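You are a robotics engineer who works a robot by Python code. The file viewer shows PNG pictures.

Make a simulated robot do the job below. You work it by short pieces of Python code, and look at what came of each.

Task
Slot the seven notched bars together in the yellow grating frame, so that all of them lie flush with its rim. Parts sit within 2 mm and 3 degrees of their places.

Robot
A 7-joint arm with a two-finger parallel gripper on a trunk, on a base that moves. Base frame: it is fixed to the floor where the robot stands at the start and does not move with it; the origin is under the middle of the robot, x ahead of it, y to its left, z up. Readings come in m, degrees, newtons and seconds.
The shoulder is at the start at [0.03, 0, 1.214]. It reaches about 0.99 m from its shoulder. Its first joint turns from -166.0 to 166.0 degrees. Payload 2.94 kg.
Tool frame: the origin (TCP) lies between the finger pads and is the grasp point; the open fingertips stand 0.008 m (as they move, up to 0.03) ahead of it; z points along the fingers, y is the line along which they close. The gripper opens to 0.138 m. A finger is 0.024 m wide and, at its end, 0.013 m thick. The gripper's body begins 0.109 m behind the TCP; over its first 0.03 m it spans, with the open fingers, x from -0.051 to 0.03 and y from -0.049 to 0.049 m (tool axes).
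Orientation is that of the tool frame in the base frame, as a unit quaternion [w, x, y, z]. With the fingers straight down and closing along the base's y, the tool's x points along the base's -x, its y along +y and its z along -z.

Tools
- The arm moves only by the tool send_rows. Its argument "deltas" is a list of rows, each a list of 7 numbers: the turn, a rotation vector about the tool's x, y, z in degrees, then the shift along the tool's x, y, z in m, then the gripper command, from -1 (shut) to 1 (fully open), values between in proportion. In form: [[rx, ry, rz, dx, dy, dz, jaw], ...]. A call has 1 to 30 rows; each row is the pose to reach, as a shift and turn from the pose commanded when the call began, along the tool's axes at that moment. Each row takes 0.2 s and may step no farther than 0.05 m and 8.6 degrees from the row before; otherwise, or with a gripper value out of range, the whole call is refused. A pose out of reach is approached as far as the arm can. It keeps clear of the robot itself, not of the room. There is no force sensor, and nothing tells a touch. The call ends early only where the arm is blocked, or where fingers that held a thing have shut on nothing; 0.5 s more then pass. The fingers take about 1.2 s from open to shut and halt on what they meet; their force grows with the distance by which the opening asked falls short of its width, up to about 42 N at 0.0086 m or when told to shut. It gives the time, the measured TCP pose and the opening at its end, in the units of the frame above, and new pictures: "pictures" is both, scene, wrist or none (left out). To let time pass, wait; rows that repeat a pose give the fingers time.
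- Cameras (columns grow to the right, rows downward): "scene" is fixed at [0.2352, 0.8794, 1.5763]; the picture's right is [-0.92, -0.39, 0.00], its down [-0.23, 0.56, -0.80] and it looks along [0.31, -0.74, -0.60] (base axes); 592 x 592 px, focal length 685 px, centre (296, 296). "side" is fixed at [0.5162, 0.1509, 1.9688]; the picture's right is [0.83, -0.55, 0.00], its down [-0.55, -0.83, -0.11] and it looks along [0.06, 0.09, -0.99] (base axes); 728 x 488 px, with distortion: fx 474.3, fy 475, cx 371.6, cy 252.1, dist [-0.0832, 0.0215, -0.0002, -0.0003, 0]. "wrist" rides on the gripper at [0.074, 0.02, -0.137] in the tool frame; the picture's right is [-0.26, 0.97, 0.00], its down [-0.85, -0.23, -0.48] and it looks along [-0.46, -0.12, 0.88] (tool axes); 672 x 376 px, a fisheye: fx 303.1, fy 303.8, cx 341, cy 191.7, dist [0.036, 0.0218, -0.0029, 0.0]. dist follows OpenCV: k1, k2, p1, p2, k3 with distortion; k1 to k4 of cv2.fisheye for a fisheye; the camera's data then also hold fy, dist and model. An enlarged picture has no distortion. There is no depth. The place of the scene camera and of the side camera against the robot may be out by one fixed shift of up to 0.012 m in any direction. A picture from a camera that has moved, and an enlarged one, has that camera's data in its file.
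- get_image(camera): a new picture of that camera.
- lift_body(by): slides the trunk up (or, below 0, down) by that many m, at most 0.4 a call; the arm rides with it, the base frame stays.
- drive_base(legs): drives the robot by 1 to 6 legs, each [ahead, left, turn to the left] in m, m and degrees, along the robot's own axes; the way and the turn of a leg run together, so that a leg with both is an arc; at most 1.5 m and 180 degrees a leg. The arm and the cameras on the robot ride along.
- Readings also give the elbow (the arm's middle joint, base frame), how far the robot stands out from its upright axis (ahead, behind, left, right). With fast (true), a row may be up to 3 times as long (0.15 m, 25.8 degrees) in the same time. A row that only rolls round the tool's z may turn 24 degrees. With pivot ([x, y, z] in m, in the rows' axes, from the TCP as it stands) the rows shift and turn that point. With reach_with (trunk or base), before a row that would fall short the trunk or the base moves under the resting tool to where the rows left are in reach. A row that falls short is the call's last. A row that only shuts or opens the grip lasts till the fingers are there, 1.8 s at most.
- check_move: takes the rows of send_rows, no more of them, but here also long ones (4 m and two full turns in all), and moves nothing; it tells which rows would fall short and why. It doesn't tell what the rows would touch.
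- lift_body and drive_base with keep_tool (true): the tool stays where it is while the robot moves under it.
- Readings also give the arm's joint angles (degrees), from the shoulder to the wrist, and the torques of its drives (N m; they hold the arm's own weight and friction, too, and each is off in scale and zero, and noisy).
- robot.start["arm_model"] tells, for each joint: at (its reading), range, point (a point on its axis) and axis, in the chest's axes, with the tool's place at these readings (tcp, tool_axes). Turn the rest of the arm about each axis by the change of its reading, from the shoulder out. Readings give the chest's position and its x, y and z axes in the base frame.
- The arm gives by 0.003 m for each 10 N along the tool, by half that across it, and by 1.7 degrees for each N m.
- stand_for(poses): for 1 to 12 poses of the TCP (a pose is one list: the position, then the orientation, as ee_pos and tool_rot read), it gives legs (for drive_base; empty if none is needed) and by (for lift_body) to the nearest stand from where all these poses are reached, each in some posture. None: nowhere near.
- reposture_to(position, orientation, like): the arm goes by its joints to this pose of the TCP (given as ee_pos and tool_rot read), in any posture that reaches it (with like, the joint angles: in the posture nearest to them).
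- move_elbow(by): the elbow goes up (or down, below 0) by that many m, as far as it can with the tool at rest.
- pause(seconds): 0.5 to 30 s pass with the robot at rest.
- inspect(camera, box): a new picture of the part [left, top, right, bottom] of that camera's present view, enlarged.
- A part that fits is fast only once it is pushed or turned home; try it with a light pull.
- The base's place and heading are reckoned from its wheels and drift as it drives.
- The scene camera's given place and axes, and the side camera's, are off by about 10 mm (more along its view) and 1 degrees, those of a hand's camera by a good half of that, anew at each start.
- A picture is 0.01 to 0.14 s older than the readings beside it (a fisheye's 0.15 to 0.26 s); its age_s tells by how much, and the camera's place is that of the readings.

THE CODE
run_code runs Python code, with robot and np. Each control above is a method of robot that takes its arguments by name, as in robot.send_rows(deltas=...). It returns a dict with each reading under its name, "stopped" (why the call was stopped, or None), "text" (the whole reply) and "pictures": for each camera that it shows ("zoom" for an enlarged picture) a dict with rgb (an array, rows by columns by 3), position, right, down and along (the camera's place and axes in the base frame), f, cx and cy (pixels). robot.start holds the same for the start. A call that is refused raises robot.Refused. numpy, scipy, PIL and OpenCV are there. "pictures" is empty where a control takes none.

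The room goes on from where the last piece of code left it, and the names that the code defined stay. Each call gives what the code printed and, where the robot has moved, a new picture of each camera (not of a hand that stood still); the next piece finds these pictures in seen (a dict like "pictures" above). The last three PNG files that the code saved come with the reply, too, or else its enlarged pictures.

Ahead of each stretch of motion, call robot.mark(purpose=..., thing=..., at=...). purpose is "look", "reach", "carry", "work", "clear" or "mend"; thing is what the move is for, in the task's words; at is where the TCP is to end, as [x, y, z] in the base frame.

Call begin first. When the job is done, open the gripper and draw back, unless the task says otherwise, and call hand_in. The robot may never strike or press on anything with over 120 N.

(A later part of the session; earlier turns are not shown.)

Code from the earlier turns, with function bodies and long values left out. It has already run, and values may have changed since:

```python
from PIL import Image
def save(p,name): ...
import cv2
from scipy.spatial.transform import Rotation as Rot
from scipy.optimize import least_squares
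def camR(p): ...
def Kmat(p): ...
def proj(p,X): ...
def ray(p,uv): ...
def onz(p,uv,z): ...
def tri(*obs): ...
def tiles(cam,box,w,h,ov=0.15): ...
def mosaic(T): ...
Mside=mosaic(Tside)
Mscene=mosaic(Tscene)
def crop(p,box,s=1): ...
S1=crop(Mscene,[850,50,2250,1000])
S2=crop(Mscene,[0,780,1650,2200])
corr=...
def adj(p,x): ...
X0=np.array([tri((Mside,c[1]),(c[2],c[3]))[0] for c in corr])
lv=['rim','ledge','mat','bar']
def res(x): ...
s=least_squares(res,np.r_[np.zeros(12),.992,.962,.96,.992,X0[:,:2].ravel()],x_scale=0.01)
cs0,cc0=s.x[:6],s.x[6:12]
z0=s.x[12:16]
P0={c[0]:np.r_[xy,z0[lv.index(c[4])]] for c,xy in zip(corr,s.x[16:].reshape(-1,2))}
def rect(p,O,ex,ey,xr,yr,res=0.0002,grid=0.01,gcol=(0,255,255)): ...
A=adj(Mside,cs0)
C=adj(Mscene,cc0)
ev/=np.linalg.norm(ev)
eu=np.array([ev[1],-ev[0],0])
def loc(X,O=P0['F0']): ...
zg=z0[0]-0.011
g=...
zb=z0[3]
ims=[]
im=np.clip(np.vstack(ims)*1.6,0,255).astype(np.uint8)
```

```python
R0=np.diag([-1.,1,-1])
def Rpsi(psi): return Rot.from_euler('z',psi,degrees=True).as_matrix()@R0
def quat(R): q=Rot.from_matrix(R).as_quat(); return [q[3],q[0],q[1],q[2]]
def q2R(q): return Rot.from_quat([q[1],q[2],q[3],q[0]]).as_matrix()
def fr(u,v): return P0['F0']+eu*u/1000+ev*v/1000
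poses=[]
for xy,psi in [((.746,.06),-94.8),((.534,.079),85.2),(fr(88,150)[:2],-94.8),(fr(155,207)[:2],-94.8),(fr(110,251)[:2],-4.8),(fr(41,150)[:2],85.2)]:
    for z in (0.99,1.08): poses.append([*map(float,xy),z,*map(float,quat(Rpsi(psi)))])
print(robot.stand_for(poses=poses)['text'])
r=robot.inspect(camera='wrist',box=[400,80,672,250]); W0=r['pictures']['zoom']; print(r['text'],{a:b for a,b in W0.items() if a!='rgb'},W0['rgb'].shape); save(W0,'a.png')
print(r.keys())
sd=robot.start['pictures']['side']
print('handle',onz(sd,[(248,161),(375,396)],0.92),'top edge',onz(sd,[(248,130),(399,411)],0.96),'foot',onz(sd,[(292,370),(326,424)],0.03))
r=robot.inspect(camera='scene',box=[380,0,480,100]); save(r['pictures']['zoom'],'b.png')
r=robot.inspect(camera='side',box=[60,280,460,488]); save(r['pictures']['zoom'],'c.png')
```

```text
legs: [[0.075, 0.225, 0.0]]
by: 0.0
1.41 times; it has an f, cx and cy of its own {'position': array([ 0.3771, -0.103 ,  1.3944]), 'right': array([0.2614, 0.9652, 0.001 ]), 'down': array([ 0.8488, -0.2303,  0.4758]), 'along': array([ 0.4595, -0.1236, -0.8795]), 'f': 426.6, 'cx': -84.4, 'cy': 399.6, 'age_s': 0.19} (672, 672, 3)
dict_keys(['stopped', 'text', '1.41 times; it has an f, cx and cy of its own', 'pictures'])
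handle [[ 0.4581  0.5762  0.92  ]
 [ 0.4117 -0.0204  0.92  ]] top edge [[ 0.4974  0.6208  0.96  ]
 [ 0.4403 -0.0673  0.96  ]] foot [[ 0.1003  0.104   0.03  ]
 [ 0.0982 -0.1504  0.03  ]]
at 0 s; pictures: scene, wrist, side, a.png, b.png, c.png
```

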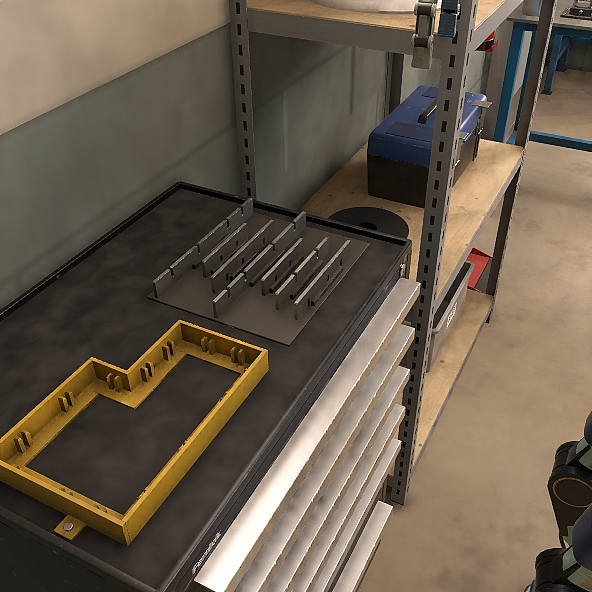

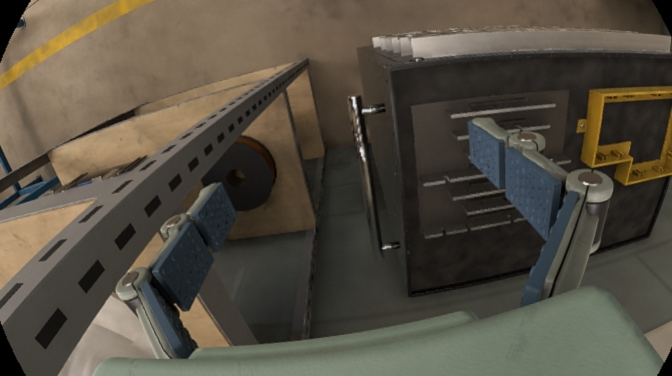

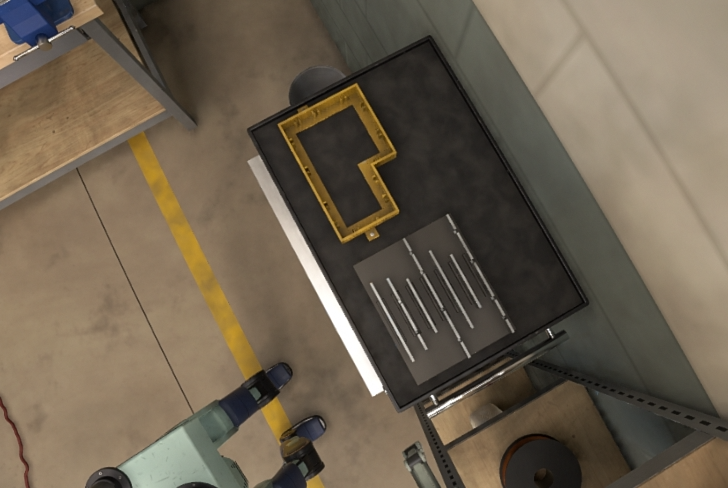

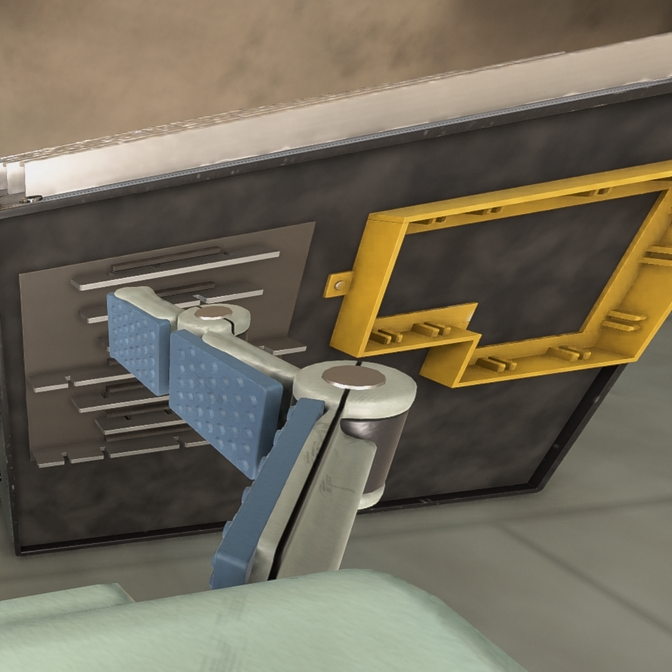

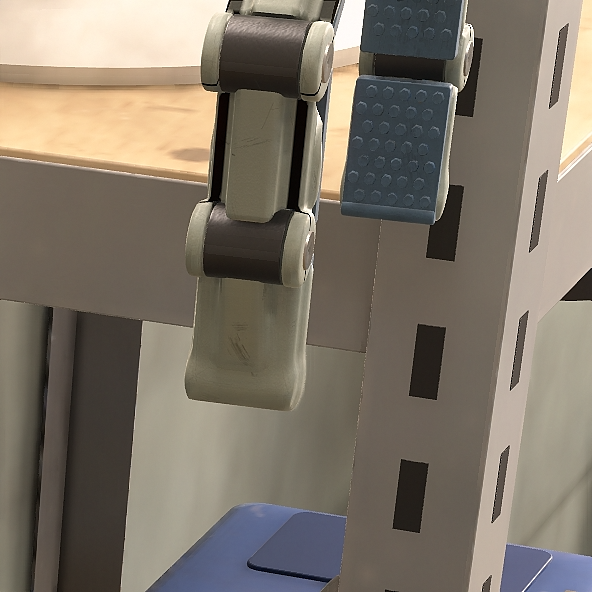

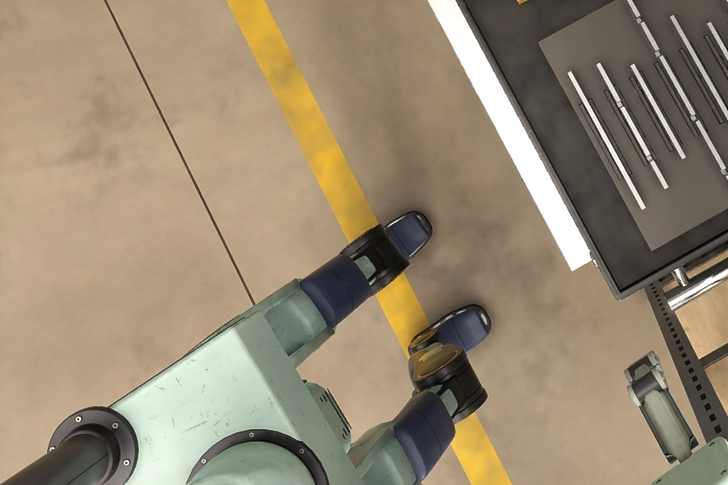

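```python
def wsnap(box=[100,0,600,340],w=150):
    return mosaic(tiles('wrist',box,w,w,0.25))
robot.mark(purpose='reach',thing='long notched bar',at=[0.55,0.127,1.257])
r=robot.drive_base(legs=[[0.10,0.25,0]]); print(r['text']); last=r
```

```text
time: 2.9
ee_pos: [0.5522, 0.1246, 1.2582]
tool_rot: [0.0, -0.002, 1.0, 0.0]
width: 0.138
joint angles: [15.7, 8.7, -0.7, 92.7, 0.1, 78.6, -16.4]
joint torques: [-0.18, -12.33, 0.38, -8.59, 0.0, -0.01, 0.08]
elbow: [0.213, 0.2248, 1.5662]
trunk travel left (down, up): [-0.434, 0.019]
robot x, y, heading: [0.1006, 0.246, 0.3]
stands out: [0.501, 0.283, 0.283, 0.283]
chest position: [0.0994, 0.2466, 1.2136]
chest axes: [[1.0, 0.0035, 0.0002], [-0.0035, 1.0, 0.0005], [-0.0002, -0.0005, 1.0]]
at 3 s; pictures: scene, wrist, side
```

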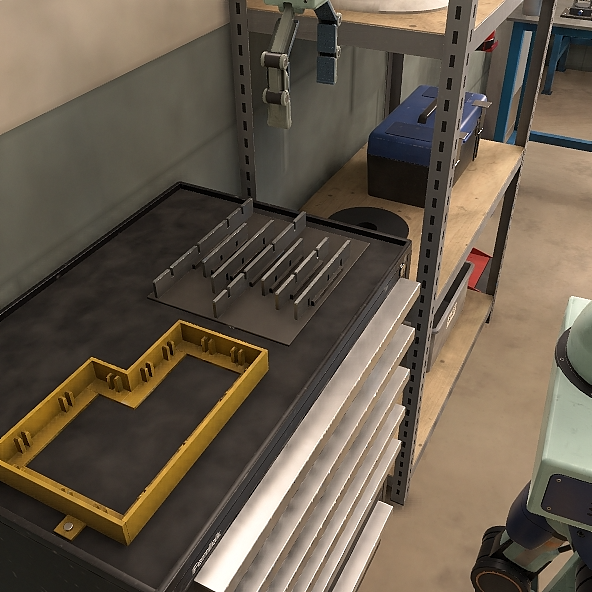

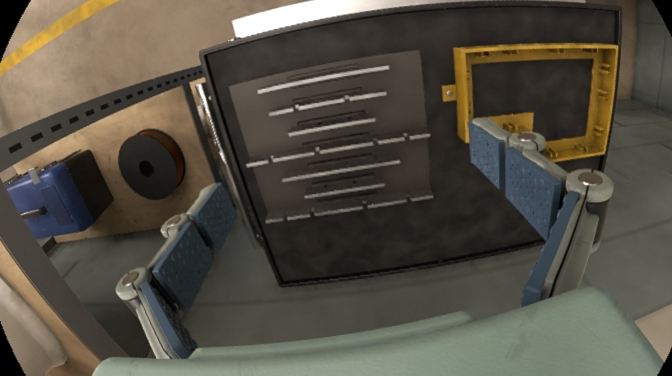

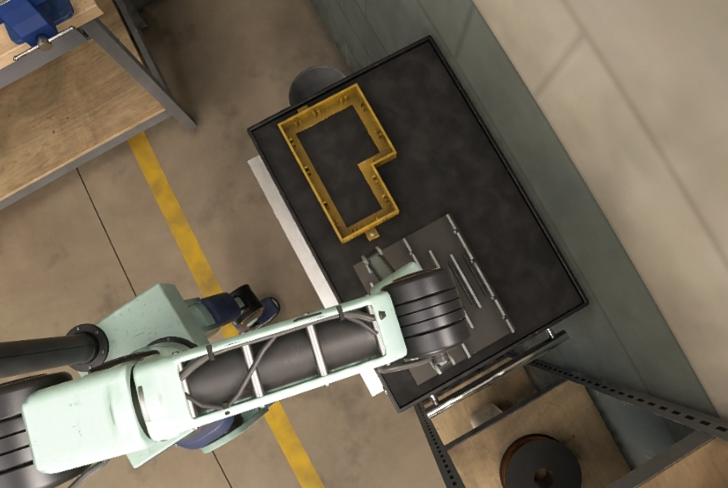

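```python
r=robot.get_image(camera='wrist'); print(r['text']); print(r.keys()); print({a:b for a,b in r['pictures']['wrist'].items() if a!='rgb'})
print(last['ee_pos'],last['tool_rot'])
W1=mosaic(tiles('wrist',[220,25,520,245],112,112,0.25)); print(W1['rgb'].shape,W1['f']); save(W1,'a.png')
W1b=mosaic(tiles('wrist',[480,30,630,175],112,112,0.25)); print(W1b['rgb'].shape,W1b['f']); save(W1b,'b.png')
st1=last
G1=robot.inspect(camera='scene',box=[245,25,355,135])['pictures']['zoom']; save(G1,'c.png')
W1f=[robot.inspect(camera='wrist',box=b)['pictures']['zoom'] for b in ([140,170,252,282],[455,105,567,217])]
```

```text
taken
dict_keys(['stopped', 'text', 'taken', 'pictures'])
{'position': array([0.4778, 0.1454, 1.3955]), 'right': array([ 0.2576,  0.9662, -0.0003]), 'down': array([ 0.8494, -0.2263,  0.4767]), 'along': array([ 0.4605, -0.1231, -0.8791]), 'f': 303.1, 'cx': 341.0, 'cy': 191.7, 'fy': 303.8, 'dist': array([ 0.036 ,  0.0218, -0.0029,  0.    ]), 'model': 'fisheye', 'age_s': 0.198}
[0.5522, 0.1246, 1.2582] [0.0, -0.002, 1.0, 0.0]
(1326, 1784, 3) 1484.8
(949, 986, 3) 1019.1
at 3 s; pictures: a.png, b.png, c.png
```

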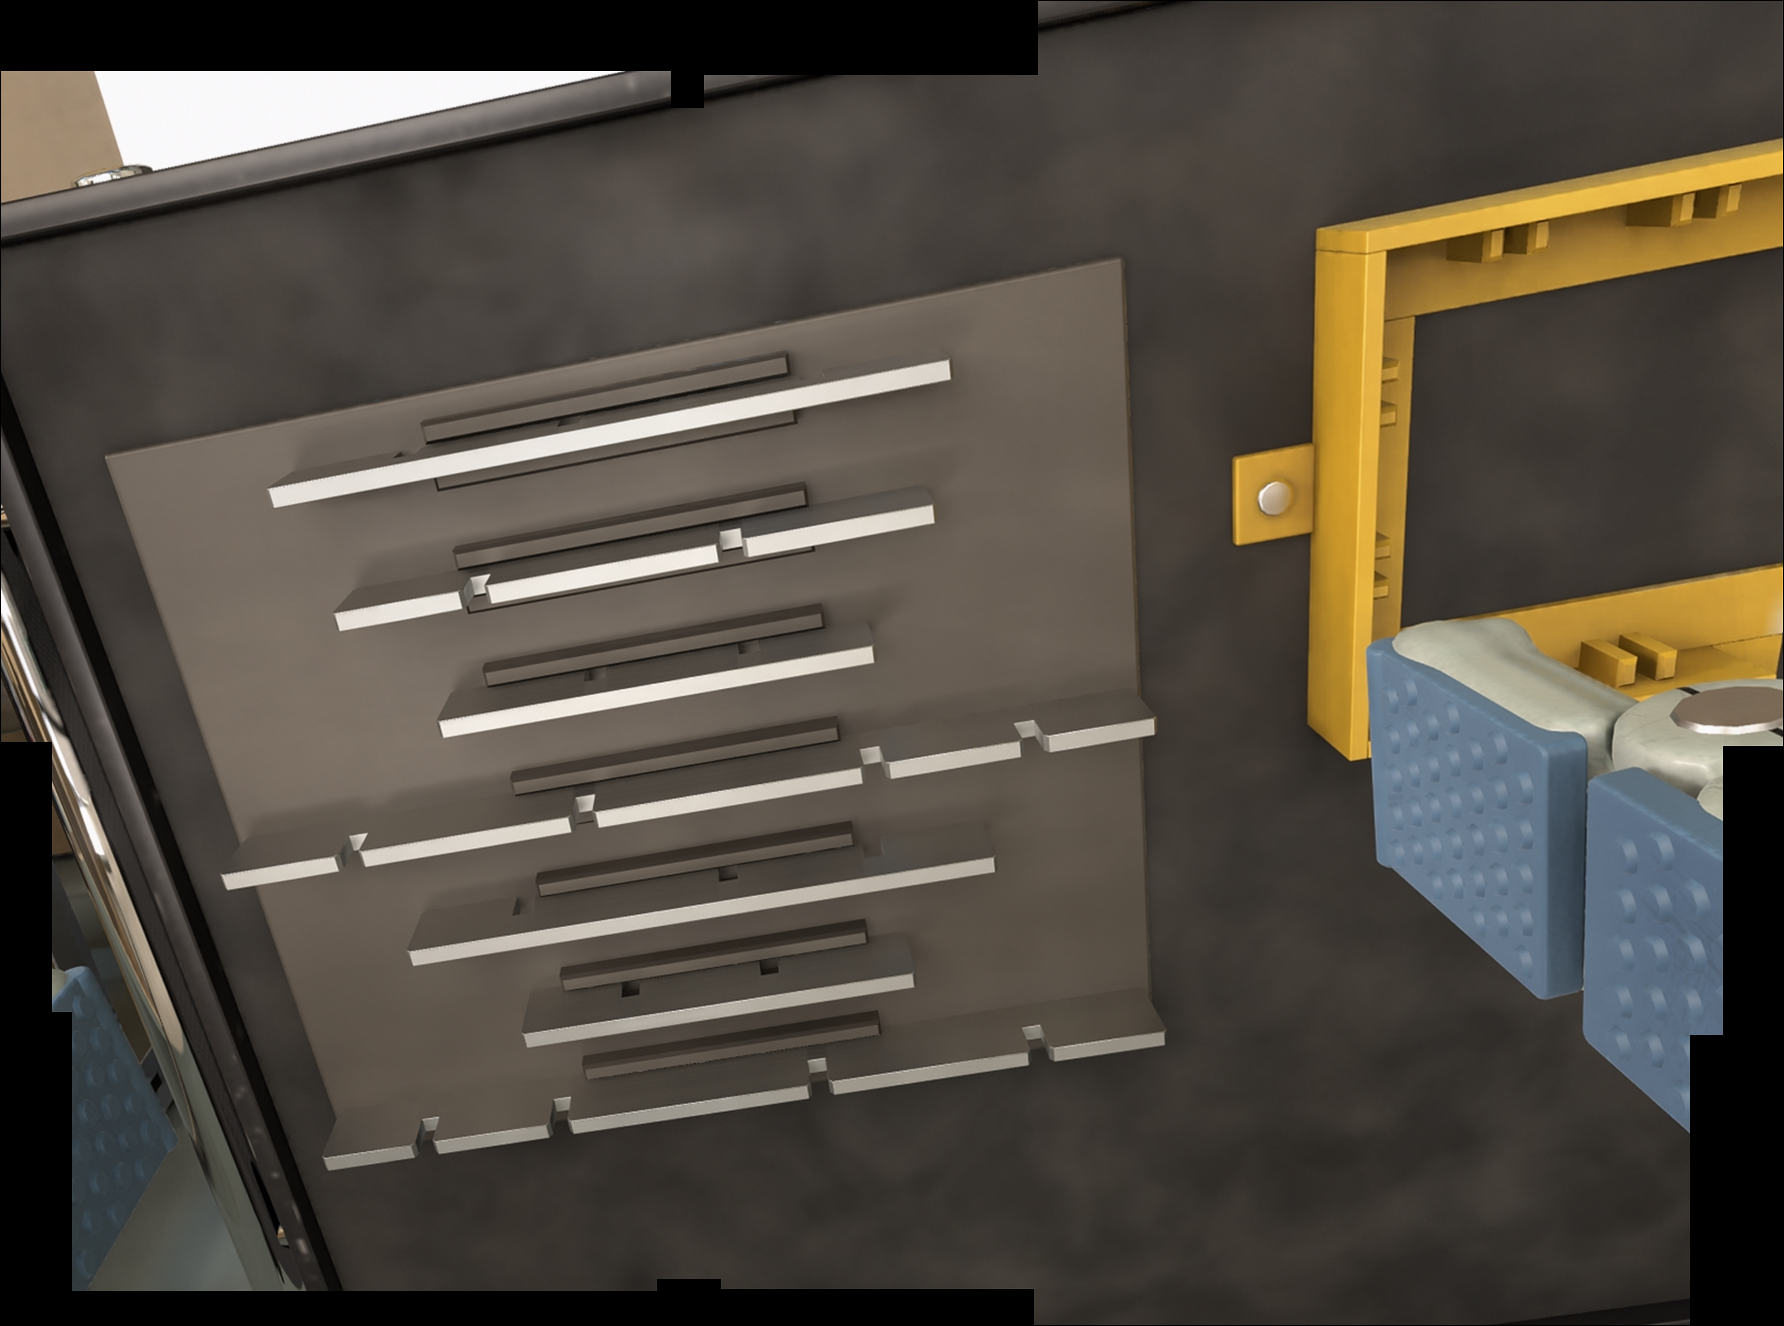

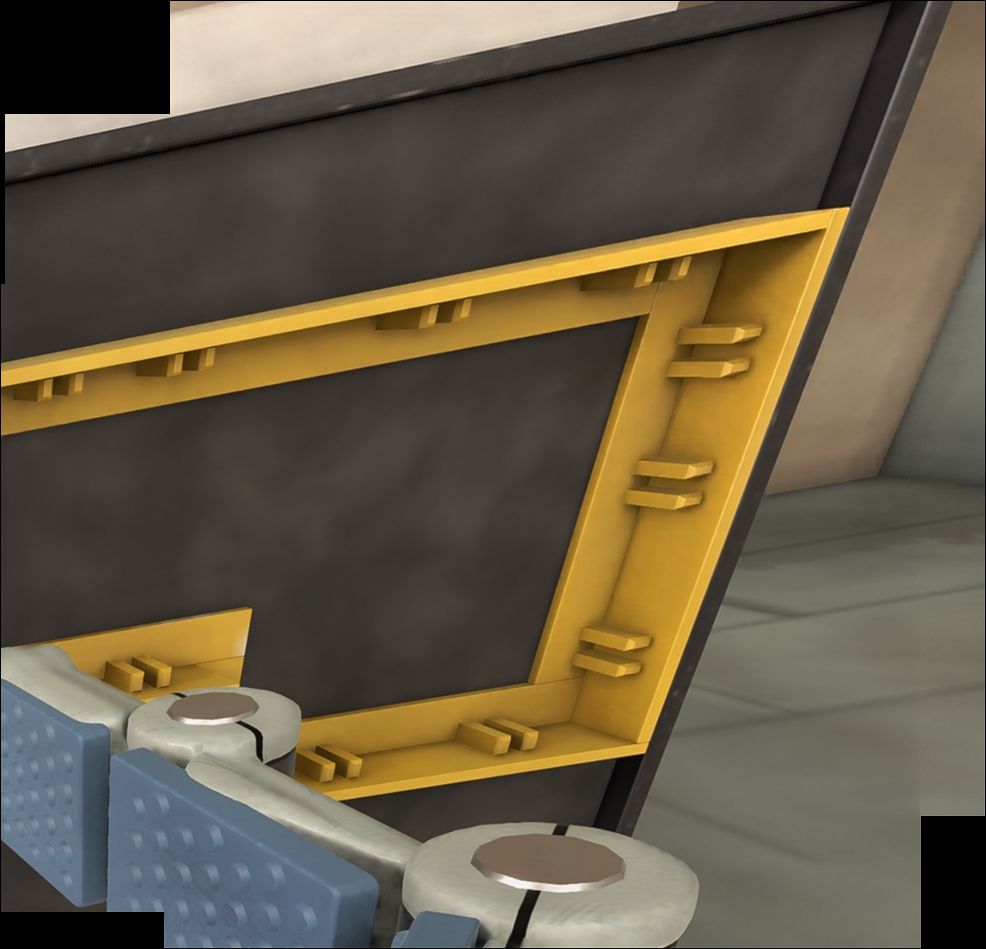

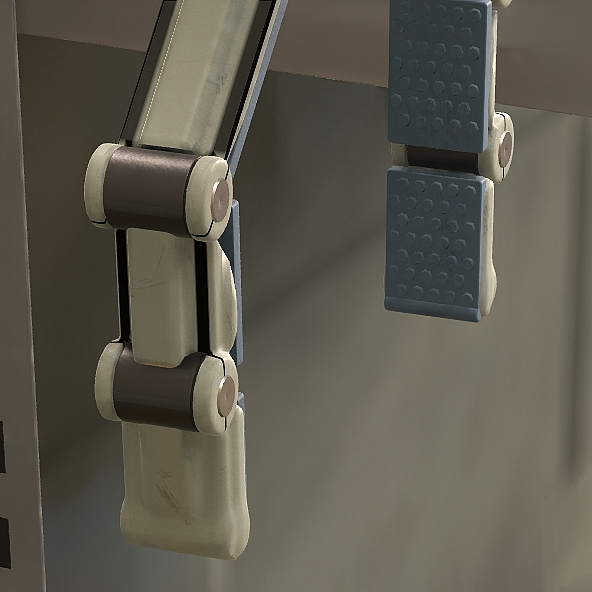

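```python
from scipy.ndimage import map_coordinates, gaussian_filter
# model frame (mm): u,v along frame, z=0 rim top. camera = (R,c) in model frame, metres
def withpose(p,x):
    q=dict(p); q['right'],q['down'],q['along']=Rot.from_rotvec(x[:3]).as_matrix(); q['position']=np.array(x[3:6]); return q
def posevec(p): return np.r_[Rot.from_matrix(camR(p)).as_rotvec(),p['position']]
sc=35/35.47
Rm=np.array([eu,ev,[0,0,1]]); Om=P0['F0']+ev*0.002
def tomodel0(X): return (np.asarray(X)-Om)@Rm.T*sc*1000
Pm={k:tomodel0(v) for k,v in P0.items()}
def cam0(p): 
    return np.r_[Rot.from_matrix(camR(p)@Rm.T).as_rotvec(),tomodel0(p['position'])]
def pnp(p,x0,X,uv):
    s=least_squares(lambda x:(proj(withpose(p,x),X)-uv).ravel(),x0,x_scale=[.01]*3+[5]*3); return s.x,s.fun
w1={'B1a':(948,369),'B1b':(273,498),'B2a':(932,514),'B2b':(338,622),'B3a':(871,654),'B3b':(443,730),'B4a':(1152,727),'B4b':(225,883),'B5a':(992,864),'B5b':(411,959),'B6a':(911,980),'B6b':(526,1041),'B7a':(1163,1038),'B7b':(327,1165),'F0':(1368,231),'M0':(1123,258),'M1':(106,456)}
xw1,f=pnp(W1,cam0(W1),np.array([Pm[k] for k in w1]),np.array(list(w1.values()))); print(xw1,f.round(1))
print({k:v.round(1) for k,v in Pm.items()})
Gm=dict(U1=138.2,U2=194.6,V1=113.0,V2=291.5,t=5.,H=30.,lw=20.,u1=40.6,u2=86.7,u3=153.3,v1=41.6,v2=87.8,v3=174.4,v4=245.9,gap=6.5,gw=4.3,gd=7.,gh=19.,zb=1.,bt=5.,bh=30.,nw=6.5)
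for i in range(1,8):
    a,b=Pm['B%da'%i],Pm['B%db'%i]; m=(a+b)/2
    Gm['bu%d'%i]=m[0];Gm['bv%d'%i]=m[1];Gm['ba%d'%i]=0.
Gm.update(LL=281.5,LM=167.5,LC=183.,LS=126.5)
Lname={1:'LC',5:'LC',2:'LM',3:'LS',6:'LS',4:'LL',7:'LL'}
def slots(G):
    t=G['t']; S=[]
    for k,lo in (('u1',t),('u2',t),('u3',G['V1']+t)):
        S.append((np.array([G[k],lo]),np.array([0,1.]))); S.append((np.array([G[k],G['V2']-t]),np.array([0,-1.])))
    for k,hi in (('v1','U1'),('v2','U1'),('v3','U2'),('v4','U2')):
        S.append((np.array([t,G[k]]),np.array([1.,0]))); S.append((np.array([G[hi]-t,G[k]]),np.array([-1.,0])))
    return S
def frame_edges(G,guides=True):
    E=[]
    def loop(d): return [(d,d),(G['U1']-d,d),(G['U1']-d,G['V1']+d),(G['U2']-d,G['V1']+d),(G['U2']-d,G['V2']-d),(d,G['V2']-d)]
    for d,z,pol,nm in ((0,0,1,'ro'),(G['t'],0,-1,'ri'),(G['t']+G['lw'],-G['H'],-1,'le')):
        L=loop(d)
        for i in range(6): E.append(((*L[i],z),(*L[(i+1)%6],z),pol,nm+str(i)))
    if guides:
        for j,(c,n) in enumerate(slots(G)):
            s=np.array([-n[1],n[0]])
            for o in (-G['gap']/2-G['gw'],-G['gap']/2,G['gap']/2,G['gap']/2+G['gw']):
                p=c+s*o+n*G['gd']; E.append(((*p,-G['H']),(*p,-G['H']+G['gh']-1.5),0,'g%d'%j))
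    return E
def frame_boxes(G):
    t=G['t'];H=G['H'];U1,U2,V1,V2=G['U1'],G['U2'],G['V1'],G['V2'];I=np.eye(4)
    B=[(I,(0,0,-H-3),(t,V2,0)),(I,(0,0,-H-3),(U1,t,0)),(I,(U1-t,0,-H-3),(U1,V1+t,0)),(I,(U1-t,V1,-H-3),(U2,V1+t,0)),(I,(U2-t,V1,-H-3),(U2,V2,0)),(I,(0,V2-t,-H-3),(U2,V2,0))]
    for c,n in slots(G):
        s=np.array([-n[1],n[0]])
        for sg in(-1,1):
            a=c+s*sg*G['gap']/2;b=c+s*sg*(G['gap']/2+G['gw'])+n*G['gd']
            B.append((I,(*np.minimum(a,b),-H),(*np.maximum(a,b),-H+G['gh'])))
    return B
def notches(G,i):
    if i in(7,4): n=np.array([G['v%d'%k] for k in(1,2,3,4)])-G['V2']/2
    elif i==2: n=np.array([G['v3'],G['v4']])-(G['V1']+G['V2'])/2
    elif i in(1,5): n=np.array([G['u1'],G['u2'],G['u3']])-G['U2']/2
    else: n=np.array([G['u1'],G['u2']])-G['U1']/2
    return np.sort(n*(-1 if i in(4,2,5,3) else 1))
def Tm(p,rv=(0,0,0)):
    T=np.eye(4);T[:3,:3]=Rot.from_rotvec(np.radians(rv)).as_matrix();T[:3,3]=p;return T
def ap(T,X): return np.asarray(X,float)@T[:3,:3].T+T[:3,3]
def rackT(G,i): return Tm((G['bu%d'%i],G['bv%d'%i],G['zb']),(0,0,G['ba%d'%i]))
CH=1.3
def bar_edges(G,i,T,bottom=False):
    # bar frame: y along, origin top centre
    L=G[Lname[i]]/2;h=G['bt']/2;H=G['bh'];n=notches(G,i);w=G['nw']/2;E=[];up=i in(2,4,7)
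    cut=np.r_[-L,np.c_[n-w,n+w].ravel(),L].reshape(-1,2); full=np.array([[-L,L]])
    for a,b in (cut if up else full):
        E.append(((h,a+CH,0),(h,b-CH,0),1,'top'));E.append(((-h,b-CH,0),(-h,a+CH,0),1,'top'))
    for sx in(-h,h):
        for y in(-L,L): E.append(((sx,y,-CH),(sx,y,-H+CH),0,'end'))
        for y in np.r_[n-w,n+w]:
            E.append(((sx,y,-CH),(sx,y,-H/2),0,'nv') if up else ((sx,y,-H/2),(sx,y,-H+CH),0,'nv'))
        if bottom:
            for a,b in (full if up else cut): E.append(((sx,a+CH,-H),(sx,b-CH,-H),0,'bot'))
    return [(ap(T,a),ap(T,b),p,'b%d'%i+nm) for a,b,p,nm in E]
def bar_boxes(G,i,T):
    L=G[Lname[i]]/2;h=G['bt']/2;return [(T,(-h,-L,-G['bh']),(h,L,0))]
def rail_boxes(G): 
    return [(rackT(G,i),(-8.5,-51,-30),(8.5,51,-23)) for i in range(1,8)]
def visible(X,c,B,sh=0.15):
    vis=np.ones(len(X),bool)
    for T,lo,hi in B:
        Ti=np.linalg.inv(T);o=ap(Ti,X);d=ap(Ti,c)-o;d=np.where(abs(d)<1e-9,1e-9,d)
        t1=(np.array(lo)+sh-o)/d;t2=(np.array(hi)-sh-o)/d
        tn=np.minimum(t1,t2).max(1);tf=np.maximum(t1,t2).min(1)
        vis&=~((tn<tf)&(tf>0)&(tn<1))
    return vis
def overlay(p,E,B,name=None,box=None,s=1,M=None,gain=1.):
    q=p if box is None and s==1 else crop(p,box or [0,0,p['rgb'].shape[1],p['rgb'].shape[0]],s)
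    im=np.clip(q['rgb']*gain,0,255).astype(np.uint8).copy()
    for a,b,_,nm in E:
        a=np.array(a);b=np.array(b);n=max(3,int(np.linalg.norm(b-a)/0.8));X=a+np.linspace(0,1,n)[:,None]*(b-a)
        X=X[visible(X,q['position'],B)&((X-q['position'])@q['along']>20)]
        if len(X):
            for u,v in proj(q,X):
                if 0<=u<im.shape[1]-1 and 0<=v<im.shape[0]-1: cv2.circle(im,(int(round(u*16)),int(round(v*16))),10,(255,0,0) if nm[0]=='b' else (0,80,255),-1,cv2.LINE_AA,4)
    if name: Image.fromarray(im).save(name)
    return im
def world(G,Ts=None):
    Ts=Ts or {i:rackT(G,i) for i in range(1,8)}
    E=frame_edges(G);B=frame_boxes(G)+rail_boxes(G)
    for i,T in Ts.items(): E+=bar_edges(G,i,T);B+=bar_boxes(G,i,T)
    return E,B
xs_,xc_=cam0(A),cam0(C)
E,B=world(Gm)
overlay(withpose(W1,xw1),E,B,'a.png'); overlay(withpose(S2,xc_),E,B,'b.png'); overlay(withpose(W1b,xw1),E,B,'c.png');
```

```text
[  -2.0734   -1.7385   -0.4436  -40.3273 -154.3335  412.7262] [ 0.4  0.5 -2.1 -0.9  1.3 -0.5 -0.2 -0.3  1.9  1.1 -0.5 -0.7  3.1  1.5  0.3 -1.2  3.5  0.9  1.2 -1.3  1.1  2.   0.5 -1.8  2.   2.   0.4 -2.8 -7.
  3.4 -0.5 -3.1 -3.6  0.5]
{'F0': array([ 0., -2.,  0.]), 'F1': array([138.2,   0. ,   0. ]), 'F3': array([194.6, 113. ,   0. ]), 'F5': array([  0. , 290.2,   0. ]), 'Fi': array([132.8, 117.6,   0. ]), 'L1': array([112.6, 137.9, -30.9]), 'L2': array([113. ,  25.8, -30.9]), 'L3': array([169.7, 138.9, -30.9]), 'M0': array([ -3.2, -52.4, -30.9]), 'M1': array([  -2.8, -339.3,  -30.9]), 'M2': array([238.4, -52.3, -30.9]), 'B1a': array([  12.5, -104.5,    1.7]), 'B1b': array([  12.1, -285.1,    1.7]), 'B2a': array([  47.2, -111.9,    1.7]), 'B2b': array([  47.2, -277.3,    1.7]), 'B3a': array([  82.3, -132.4,    1.7]), 'B3b': array([  82.2, -256.8,    1.7]), 'B4a': array([117.4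, -55.7,   1.7]), 'B4b': array([ 117.4, -334.5,    1.7]), 'B5a': array([ 152. , -104. ,    1.7]), 'B5b': array([ 152.2, -285.4,    1.7]), 'B6a': array([ 187.4, -132.9,    1.7]), 'B6b': array([ 187.1, -257.1,    1.7]), 'B7a': array([222.2, -55.6,   1.7]), 'B7b': array([ 222.6, -334.9,    1.7])}
at 3 s; pictures: a.png, b.png, c.png
```

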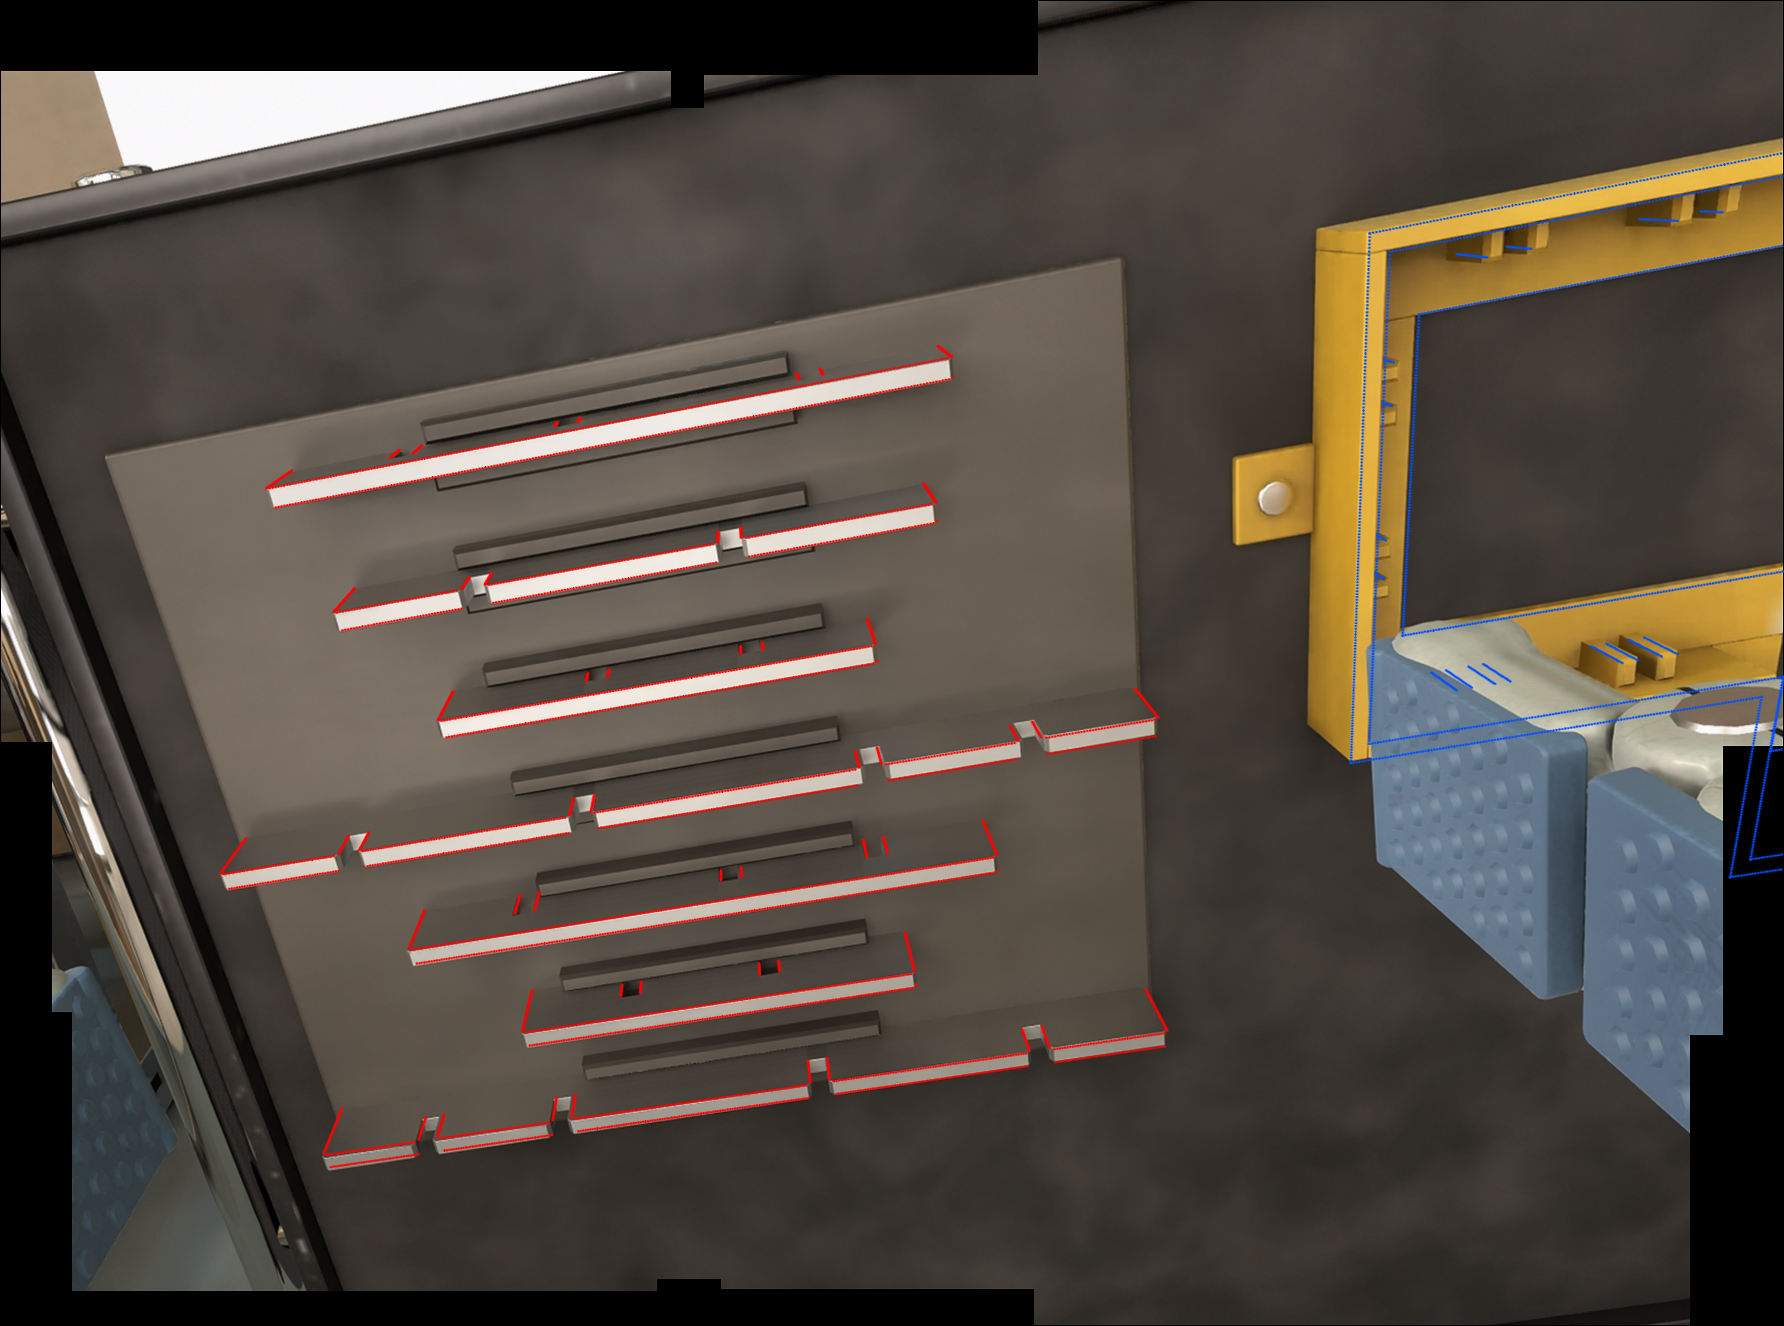

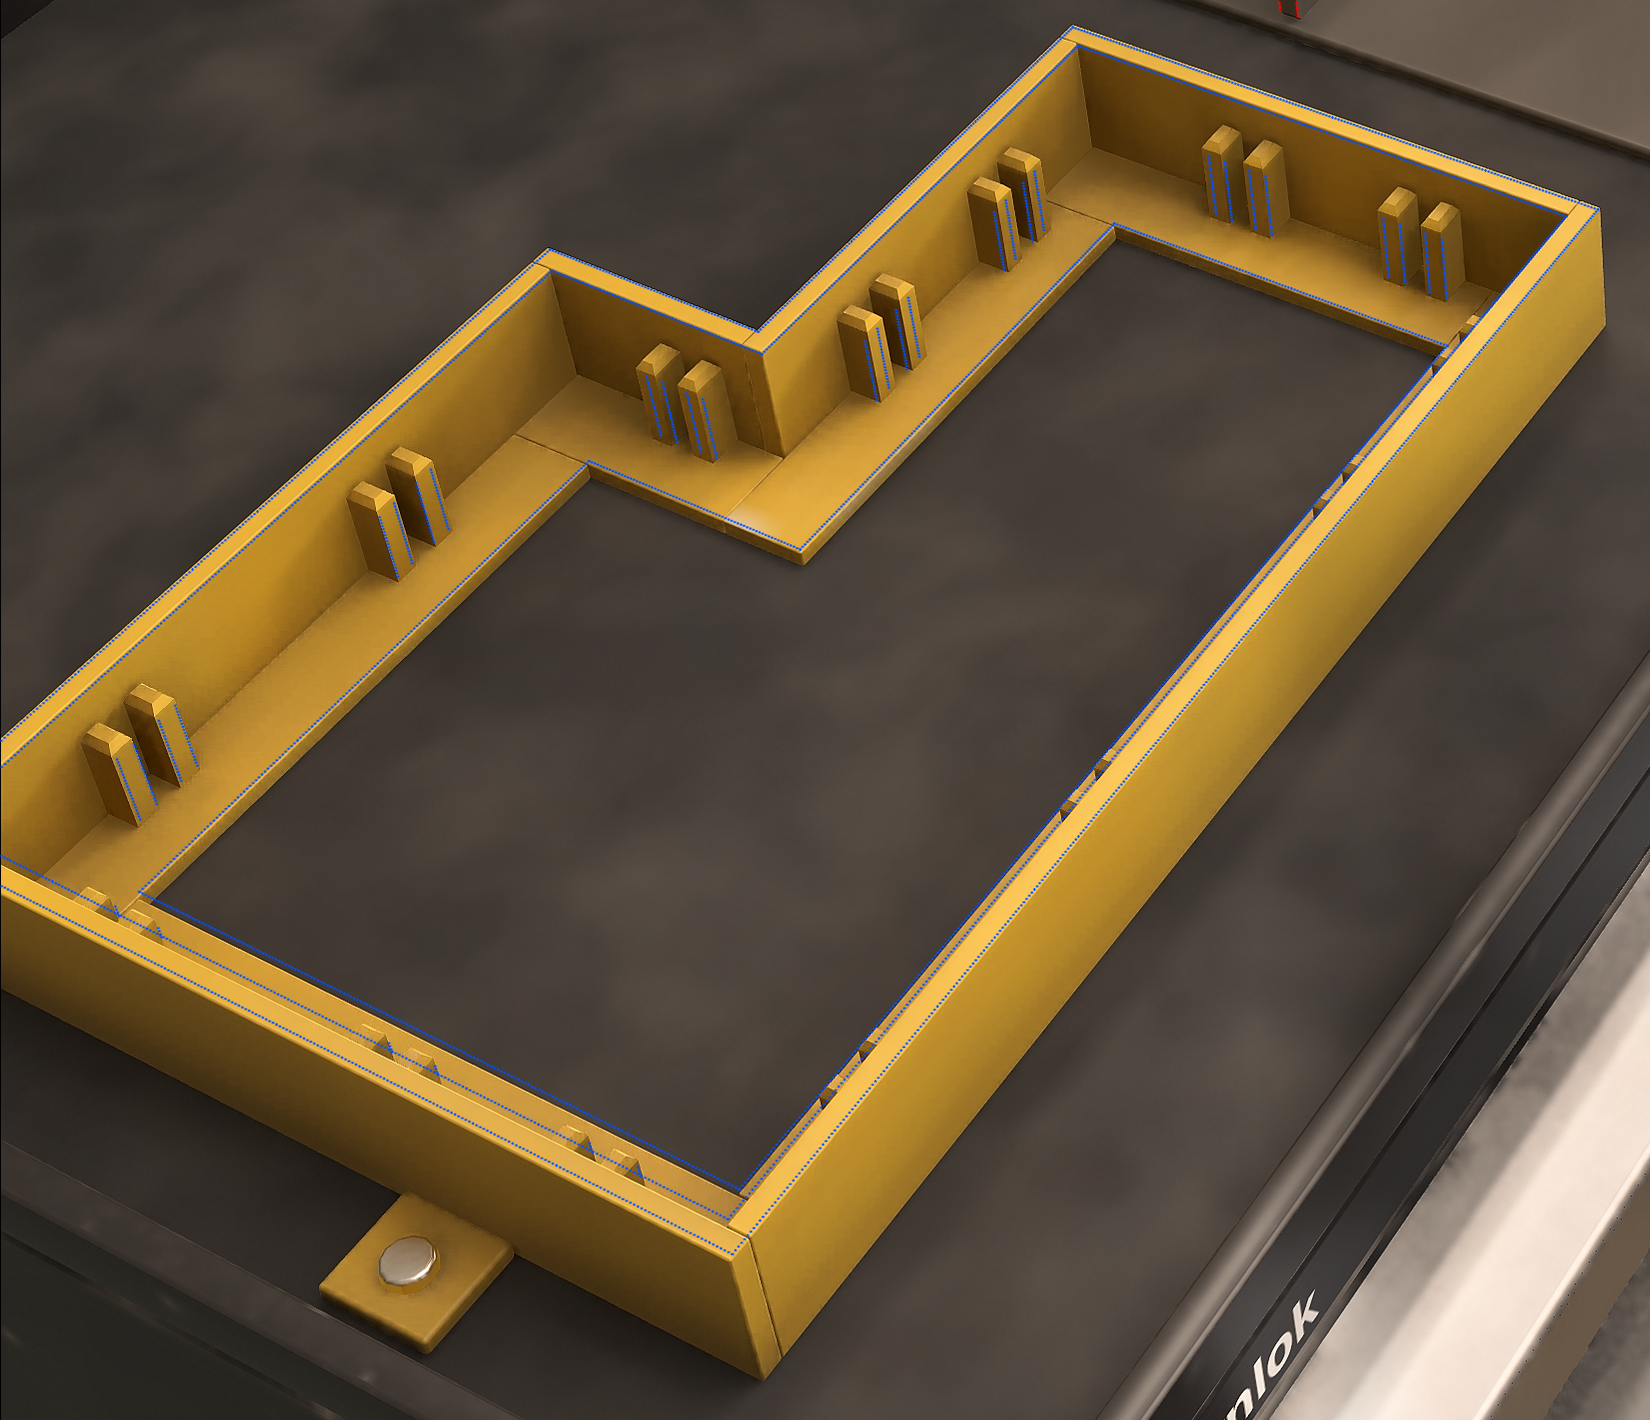

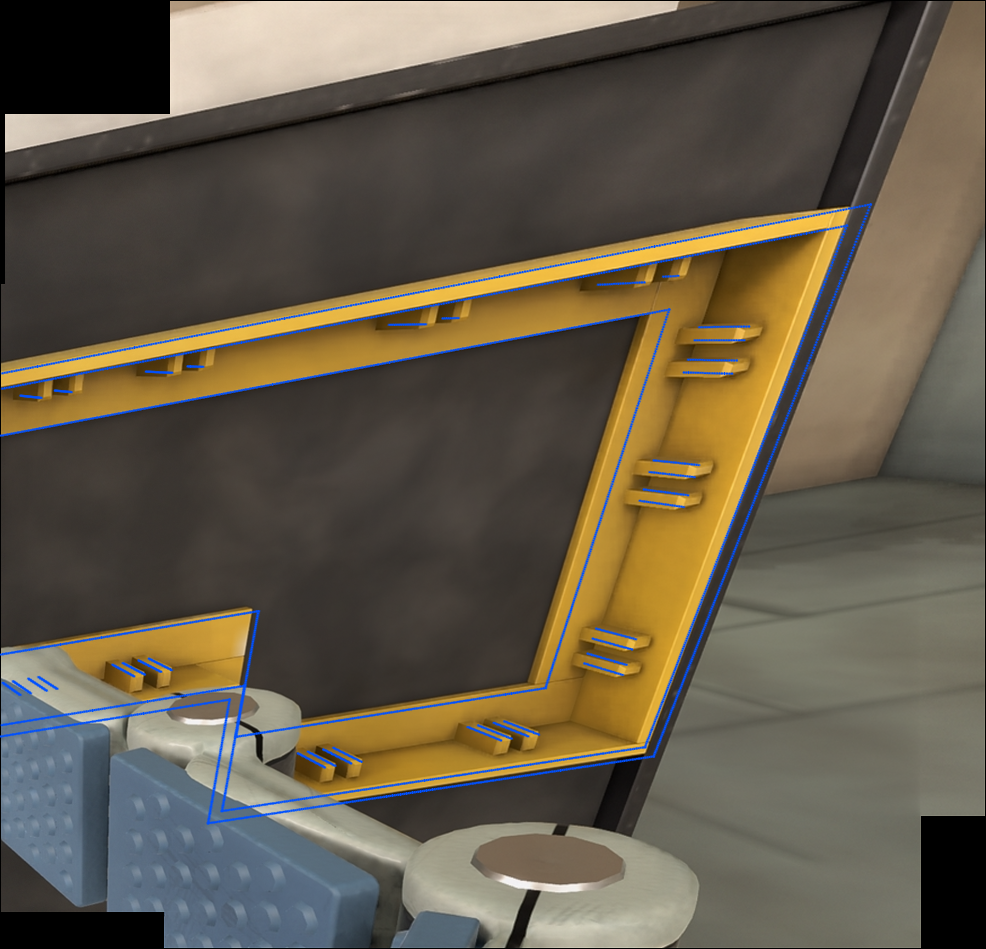

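```python
def sample(E,step=2.5):
    idx=[];ts=[]
    for k,(a,b,_,_) in enumerate(E):
        l=np.linalg.norm(np.subtract(b,a)); n=max(2,int((l-3)/step)); n=min(n,40)
        t=np.linspace(2/l,1-2/l,n); idx+=[k]*n; ts+=list(t)
    return np.array(idx),np.array(ts)
def pts(E,idx,ts):
    a=np.array([e[0] for e in E],float)[idx];b=np.array([e[1] for e in E],float)[idx];return a+ts[:,None]*(b-a),b-a
_sm={}
def smooth(p):
    k=id(p['rgb'])
    if k not in _sm:
        if len(_sm)>10:_sm.clear()
        _sm[k]=(p['rgb'],cv2.GaussianBlur(p['rgb'].astype(np.float32),(0,0),0.9))
    return _sm[k][1]
def search(p,E,B,w,mask=None,step=2.5,ming=2.0):
    idx,ts=sample(E,step);X,D=pts(E,idx,ts);D/=np.linalg.norm(D,axis=1,keepdims=True)
    ok=visible(X,p['position'],B)&((X-p['position'])@p['along']>20)
    uv=proj(p,X);tg=proj(p,X+D*.1)-uv;tl=np.linalg.norm(tg,axis=1,keepdims=True);tg/=tl;nr=np.c_[-tg[:,1],tg[:,0]]
    H,W=p['rgb'].shape[:2];ok&=(uv[:,0]>w+4)&(uv[:,0]<W-w-4)&(uv[:,1]>w+4)&(uv[:,1]<H-w-4)
    ok&=tl[:,0]*10>0.3*p['f']/((X-p['position'])@p['along'])
    if mask is not None: ok[ok]&=mask(uv[ok],X[ok])
    idx,ts,uv,tg,nr=idx[ok],ts[ok],uv[ok],tg[ok],nr[ok]
    if not len(idx): return idx,ts,uv,nr
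    s=np.arange(-w-1,w+1.01,.25);al=np.arange(-3,4.)
    Q=uv[:,None,None]+s[None,:,None,None]*nr[:,None,None]+al[None,None,:,None]*tg[:,None,None]
    im=smooth(p);I=np.stack([map_coordinates(im[...,c],[Q[...,1],Q[...,0]],order=1) for c in range(3)],-1).mean(2)
    g=np.linalg.norm(I[:,8:]-I[:,:-8],axis=2)/2/1.73;s=s[4:-4]
    pk=np.zeros_like(g,bool);pk[:,1:-1]=(g[:,1:-1]>=g[:,2:])&(g[:,1:-1]>=g[:,:-2])
    sc_=np.where(pk,np.sqrt(g)*np.exp(-.5*(s/w/.9)**2),0);k=sc_.argmax(1);gm=g[np.arange(len(k)),k]
    good=(gm>ming)&(sc_.max(1)>0)&(I.sum(2).min(1)>3)
    return idx[good],ts[good],(uv+s[k][:,None]*nr)[good],nr[good]
def eres(p,E,m):
    idx,ts,uv,nr=m
    if not len(idx): return np.zeros(0)
    return ((proj(p,pts(E,idx,ts)[0])-uv)*nr).sum(1)
def polymask(polys):
    def f(uv,X): return np.array([all(cv2.pointPolygonTest(np.array(P,np.float32),(float(u),float(v)),False)<0 for P in polys) for u,v in uv],bool)
    return f
Gm['V2']=294.
def r_(x):
    a=(proj(withpose(W1,x),np.array([Pm[k] for k in w1 if k!='F0']+[[0,0,0]]))-np.array([w1[k] for k in w1 if k!='F0']+[w1['F0']])).ravel()
    b=(proj(withpose(W1b,x),[[0,294,0],[194.6,294,0],[113,138,-30]])-[[850,207],[643,753],[252,609]]).ravel()
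    return np.r_[a,b]
s=least_squares(r_,xw1,x_scale=[.01]*3+[5]*3);xw1=s.x;print(s.fun.round(1))
views=[(Mside,0,None),(Mscene,1,None),(W1,2,polymask([[(1355,640),(1400,610),(1530,605),(1620,690),(1790,665),(1790,1330),(1370,880)]])),(W1b,2,polymask([[(0,635),(70,640),(140,690),(290,680),(315,790),(430,830),(700,810),(700,950),(0,950)]]))]
cams=[xs_.copy(),xc_.copy(),xw1.copy()]
free=[k for k in Gm if k not in('gh','bh')]
import time
def fitall(w):
    global Gm,cams
    E,B=world(Gm);M=[search(withpose(p,cams[c]),E,B,w,m) for p,c,m in views];x0=np.r_[[Gm[k] for k in free],np.ravel(cams)];n=len(free)
    def f(x):
        G=dict(Gm);G.update(zip(free,x[:n]));E=frame_edges(G)
        for i in range(1,8):E+=bar_edges(G,i,rackT(G,i))
        cs=x[n:].reshape(-1,6)
        return np.concatenate([eres(withpose(p,cs[c]),E,m) for (p,c,_),m in zip(views,M)]+[(x[:n]-x0[:n])*.3,[(G['bu7']-G['bu1']-210)]*100])
    s=least_squares(f,x0,loss='cauchy',f_scale=max(.7,w/4),x_scale=np.r_[np.ones(n),np.tile([.002]*3+[1]*3,len(cams))],max_nfev=8)
    Gm.update(zip(free,s.x[:n]));cams=list(s.x[n:].reshape(-1,6));print(w,len(s.fun),np.median(abs(s.fun)))
t0=time.time()
for w in(7,5,3,2.5):fitall(w)
print(time.time()-t0);print({k:round(float(v),2) for k,v in Gm.items()});print(np.array(cams))
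E,B=world(Gm)
overlay(withpose(Mside,cams[0]),E,B,'a.png',box=[50,60,830,1050],s=1.5); overlay(withpose(S2,cams[1]),E,B,'b.png'); overlay(withpose(W1b,cams[2]),E,B,'c.png');
```

```text
[ 0.5  0.4 -0.5 -1.3  1.4 -1.1  0.9 -0.6  2.2  0.1  0.4 -0.9  1.4 -0.1 -0.1 -0.2  2.9 -0.4  1.2 -0.6  0.9  1.   0.5 -1.   0.4  0.1 -0.8 -0.3 -3.6
 -1.1 -3.8  1.2 -3.6  3.4  1.7  1.5  1.1 -1.1 -2.4  0.8]
7 5149 0.6076035537275157
5 5143 0.3344359422940135
3 5159 0.21199806389792886
2.5 5202 0.21488086023358657
3.9048266410827637
{'U1': 138.79, 'U2': 195.39, 'V1': 113.24, 'V2': 293.36, 't': 5.03, 'H': 30.88, 'lw': 20.63, 'u1': 41.17, 'u2': 87.49, 'u3': 154.4, 'v1': 41.19, 'v2': 87.52, 'v3': 175.02, 'v4': 247.05, 'gap': 5.88, 'gw': 5.23, 'gd': 8.28, 'gh': 19.0, 'zb': -0.08, 'bt': 5.14, 'bh': 30.0, 'nw': 6.05, 'bu1': 13.3, 'bv1': -195.61, 'ba1': -0.04, 'bu2': 48.31, 'bv2': -195.56, 'ba2': -0.03, 'bu3': 83.3, 'bv3': -195.57, 'ba3': -0.03, 'bu4': 118.3, 'bv4': -195.55, 'ba4': -0.01, 'bu5': 153.29, 'bv5': -195.6, 'ba5': -0.03, 'bu6': 188.29, 'bv6': -195.65, 'ba6': -0.05, 'bu7': 223.3, 'bv7': -195.61, 'ba7': -0.01, 'LL': 281.84, 'LM': 168.37, 'LC': 183.81, 'LS': 127.15}
[[   2.9403   -0.7509    0.0464   -9.5117 -143.3186  981.3817]
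 [   0.6201   -2.5577    1.2636 -345.3273  567.2187  591.426 ]
 [  -2.0882   -1.749    -0.4458  -34.9657 -160.8648  415.3311]]
at 3 s; pictures: a.png, b.png, c.png
```

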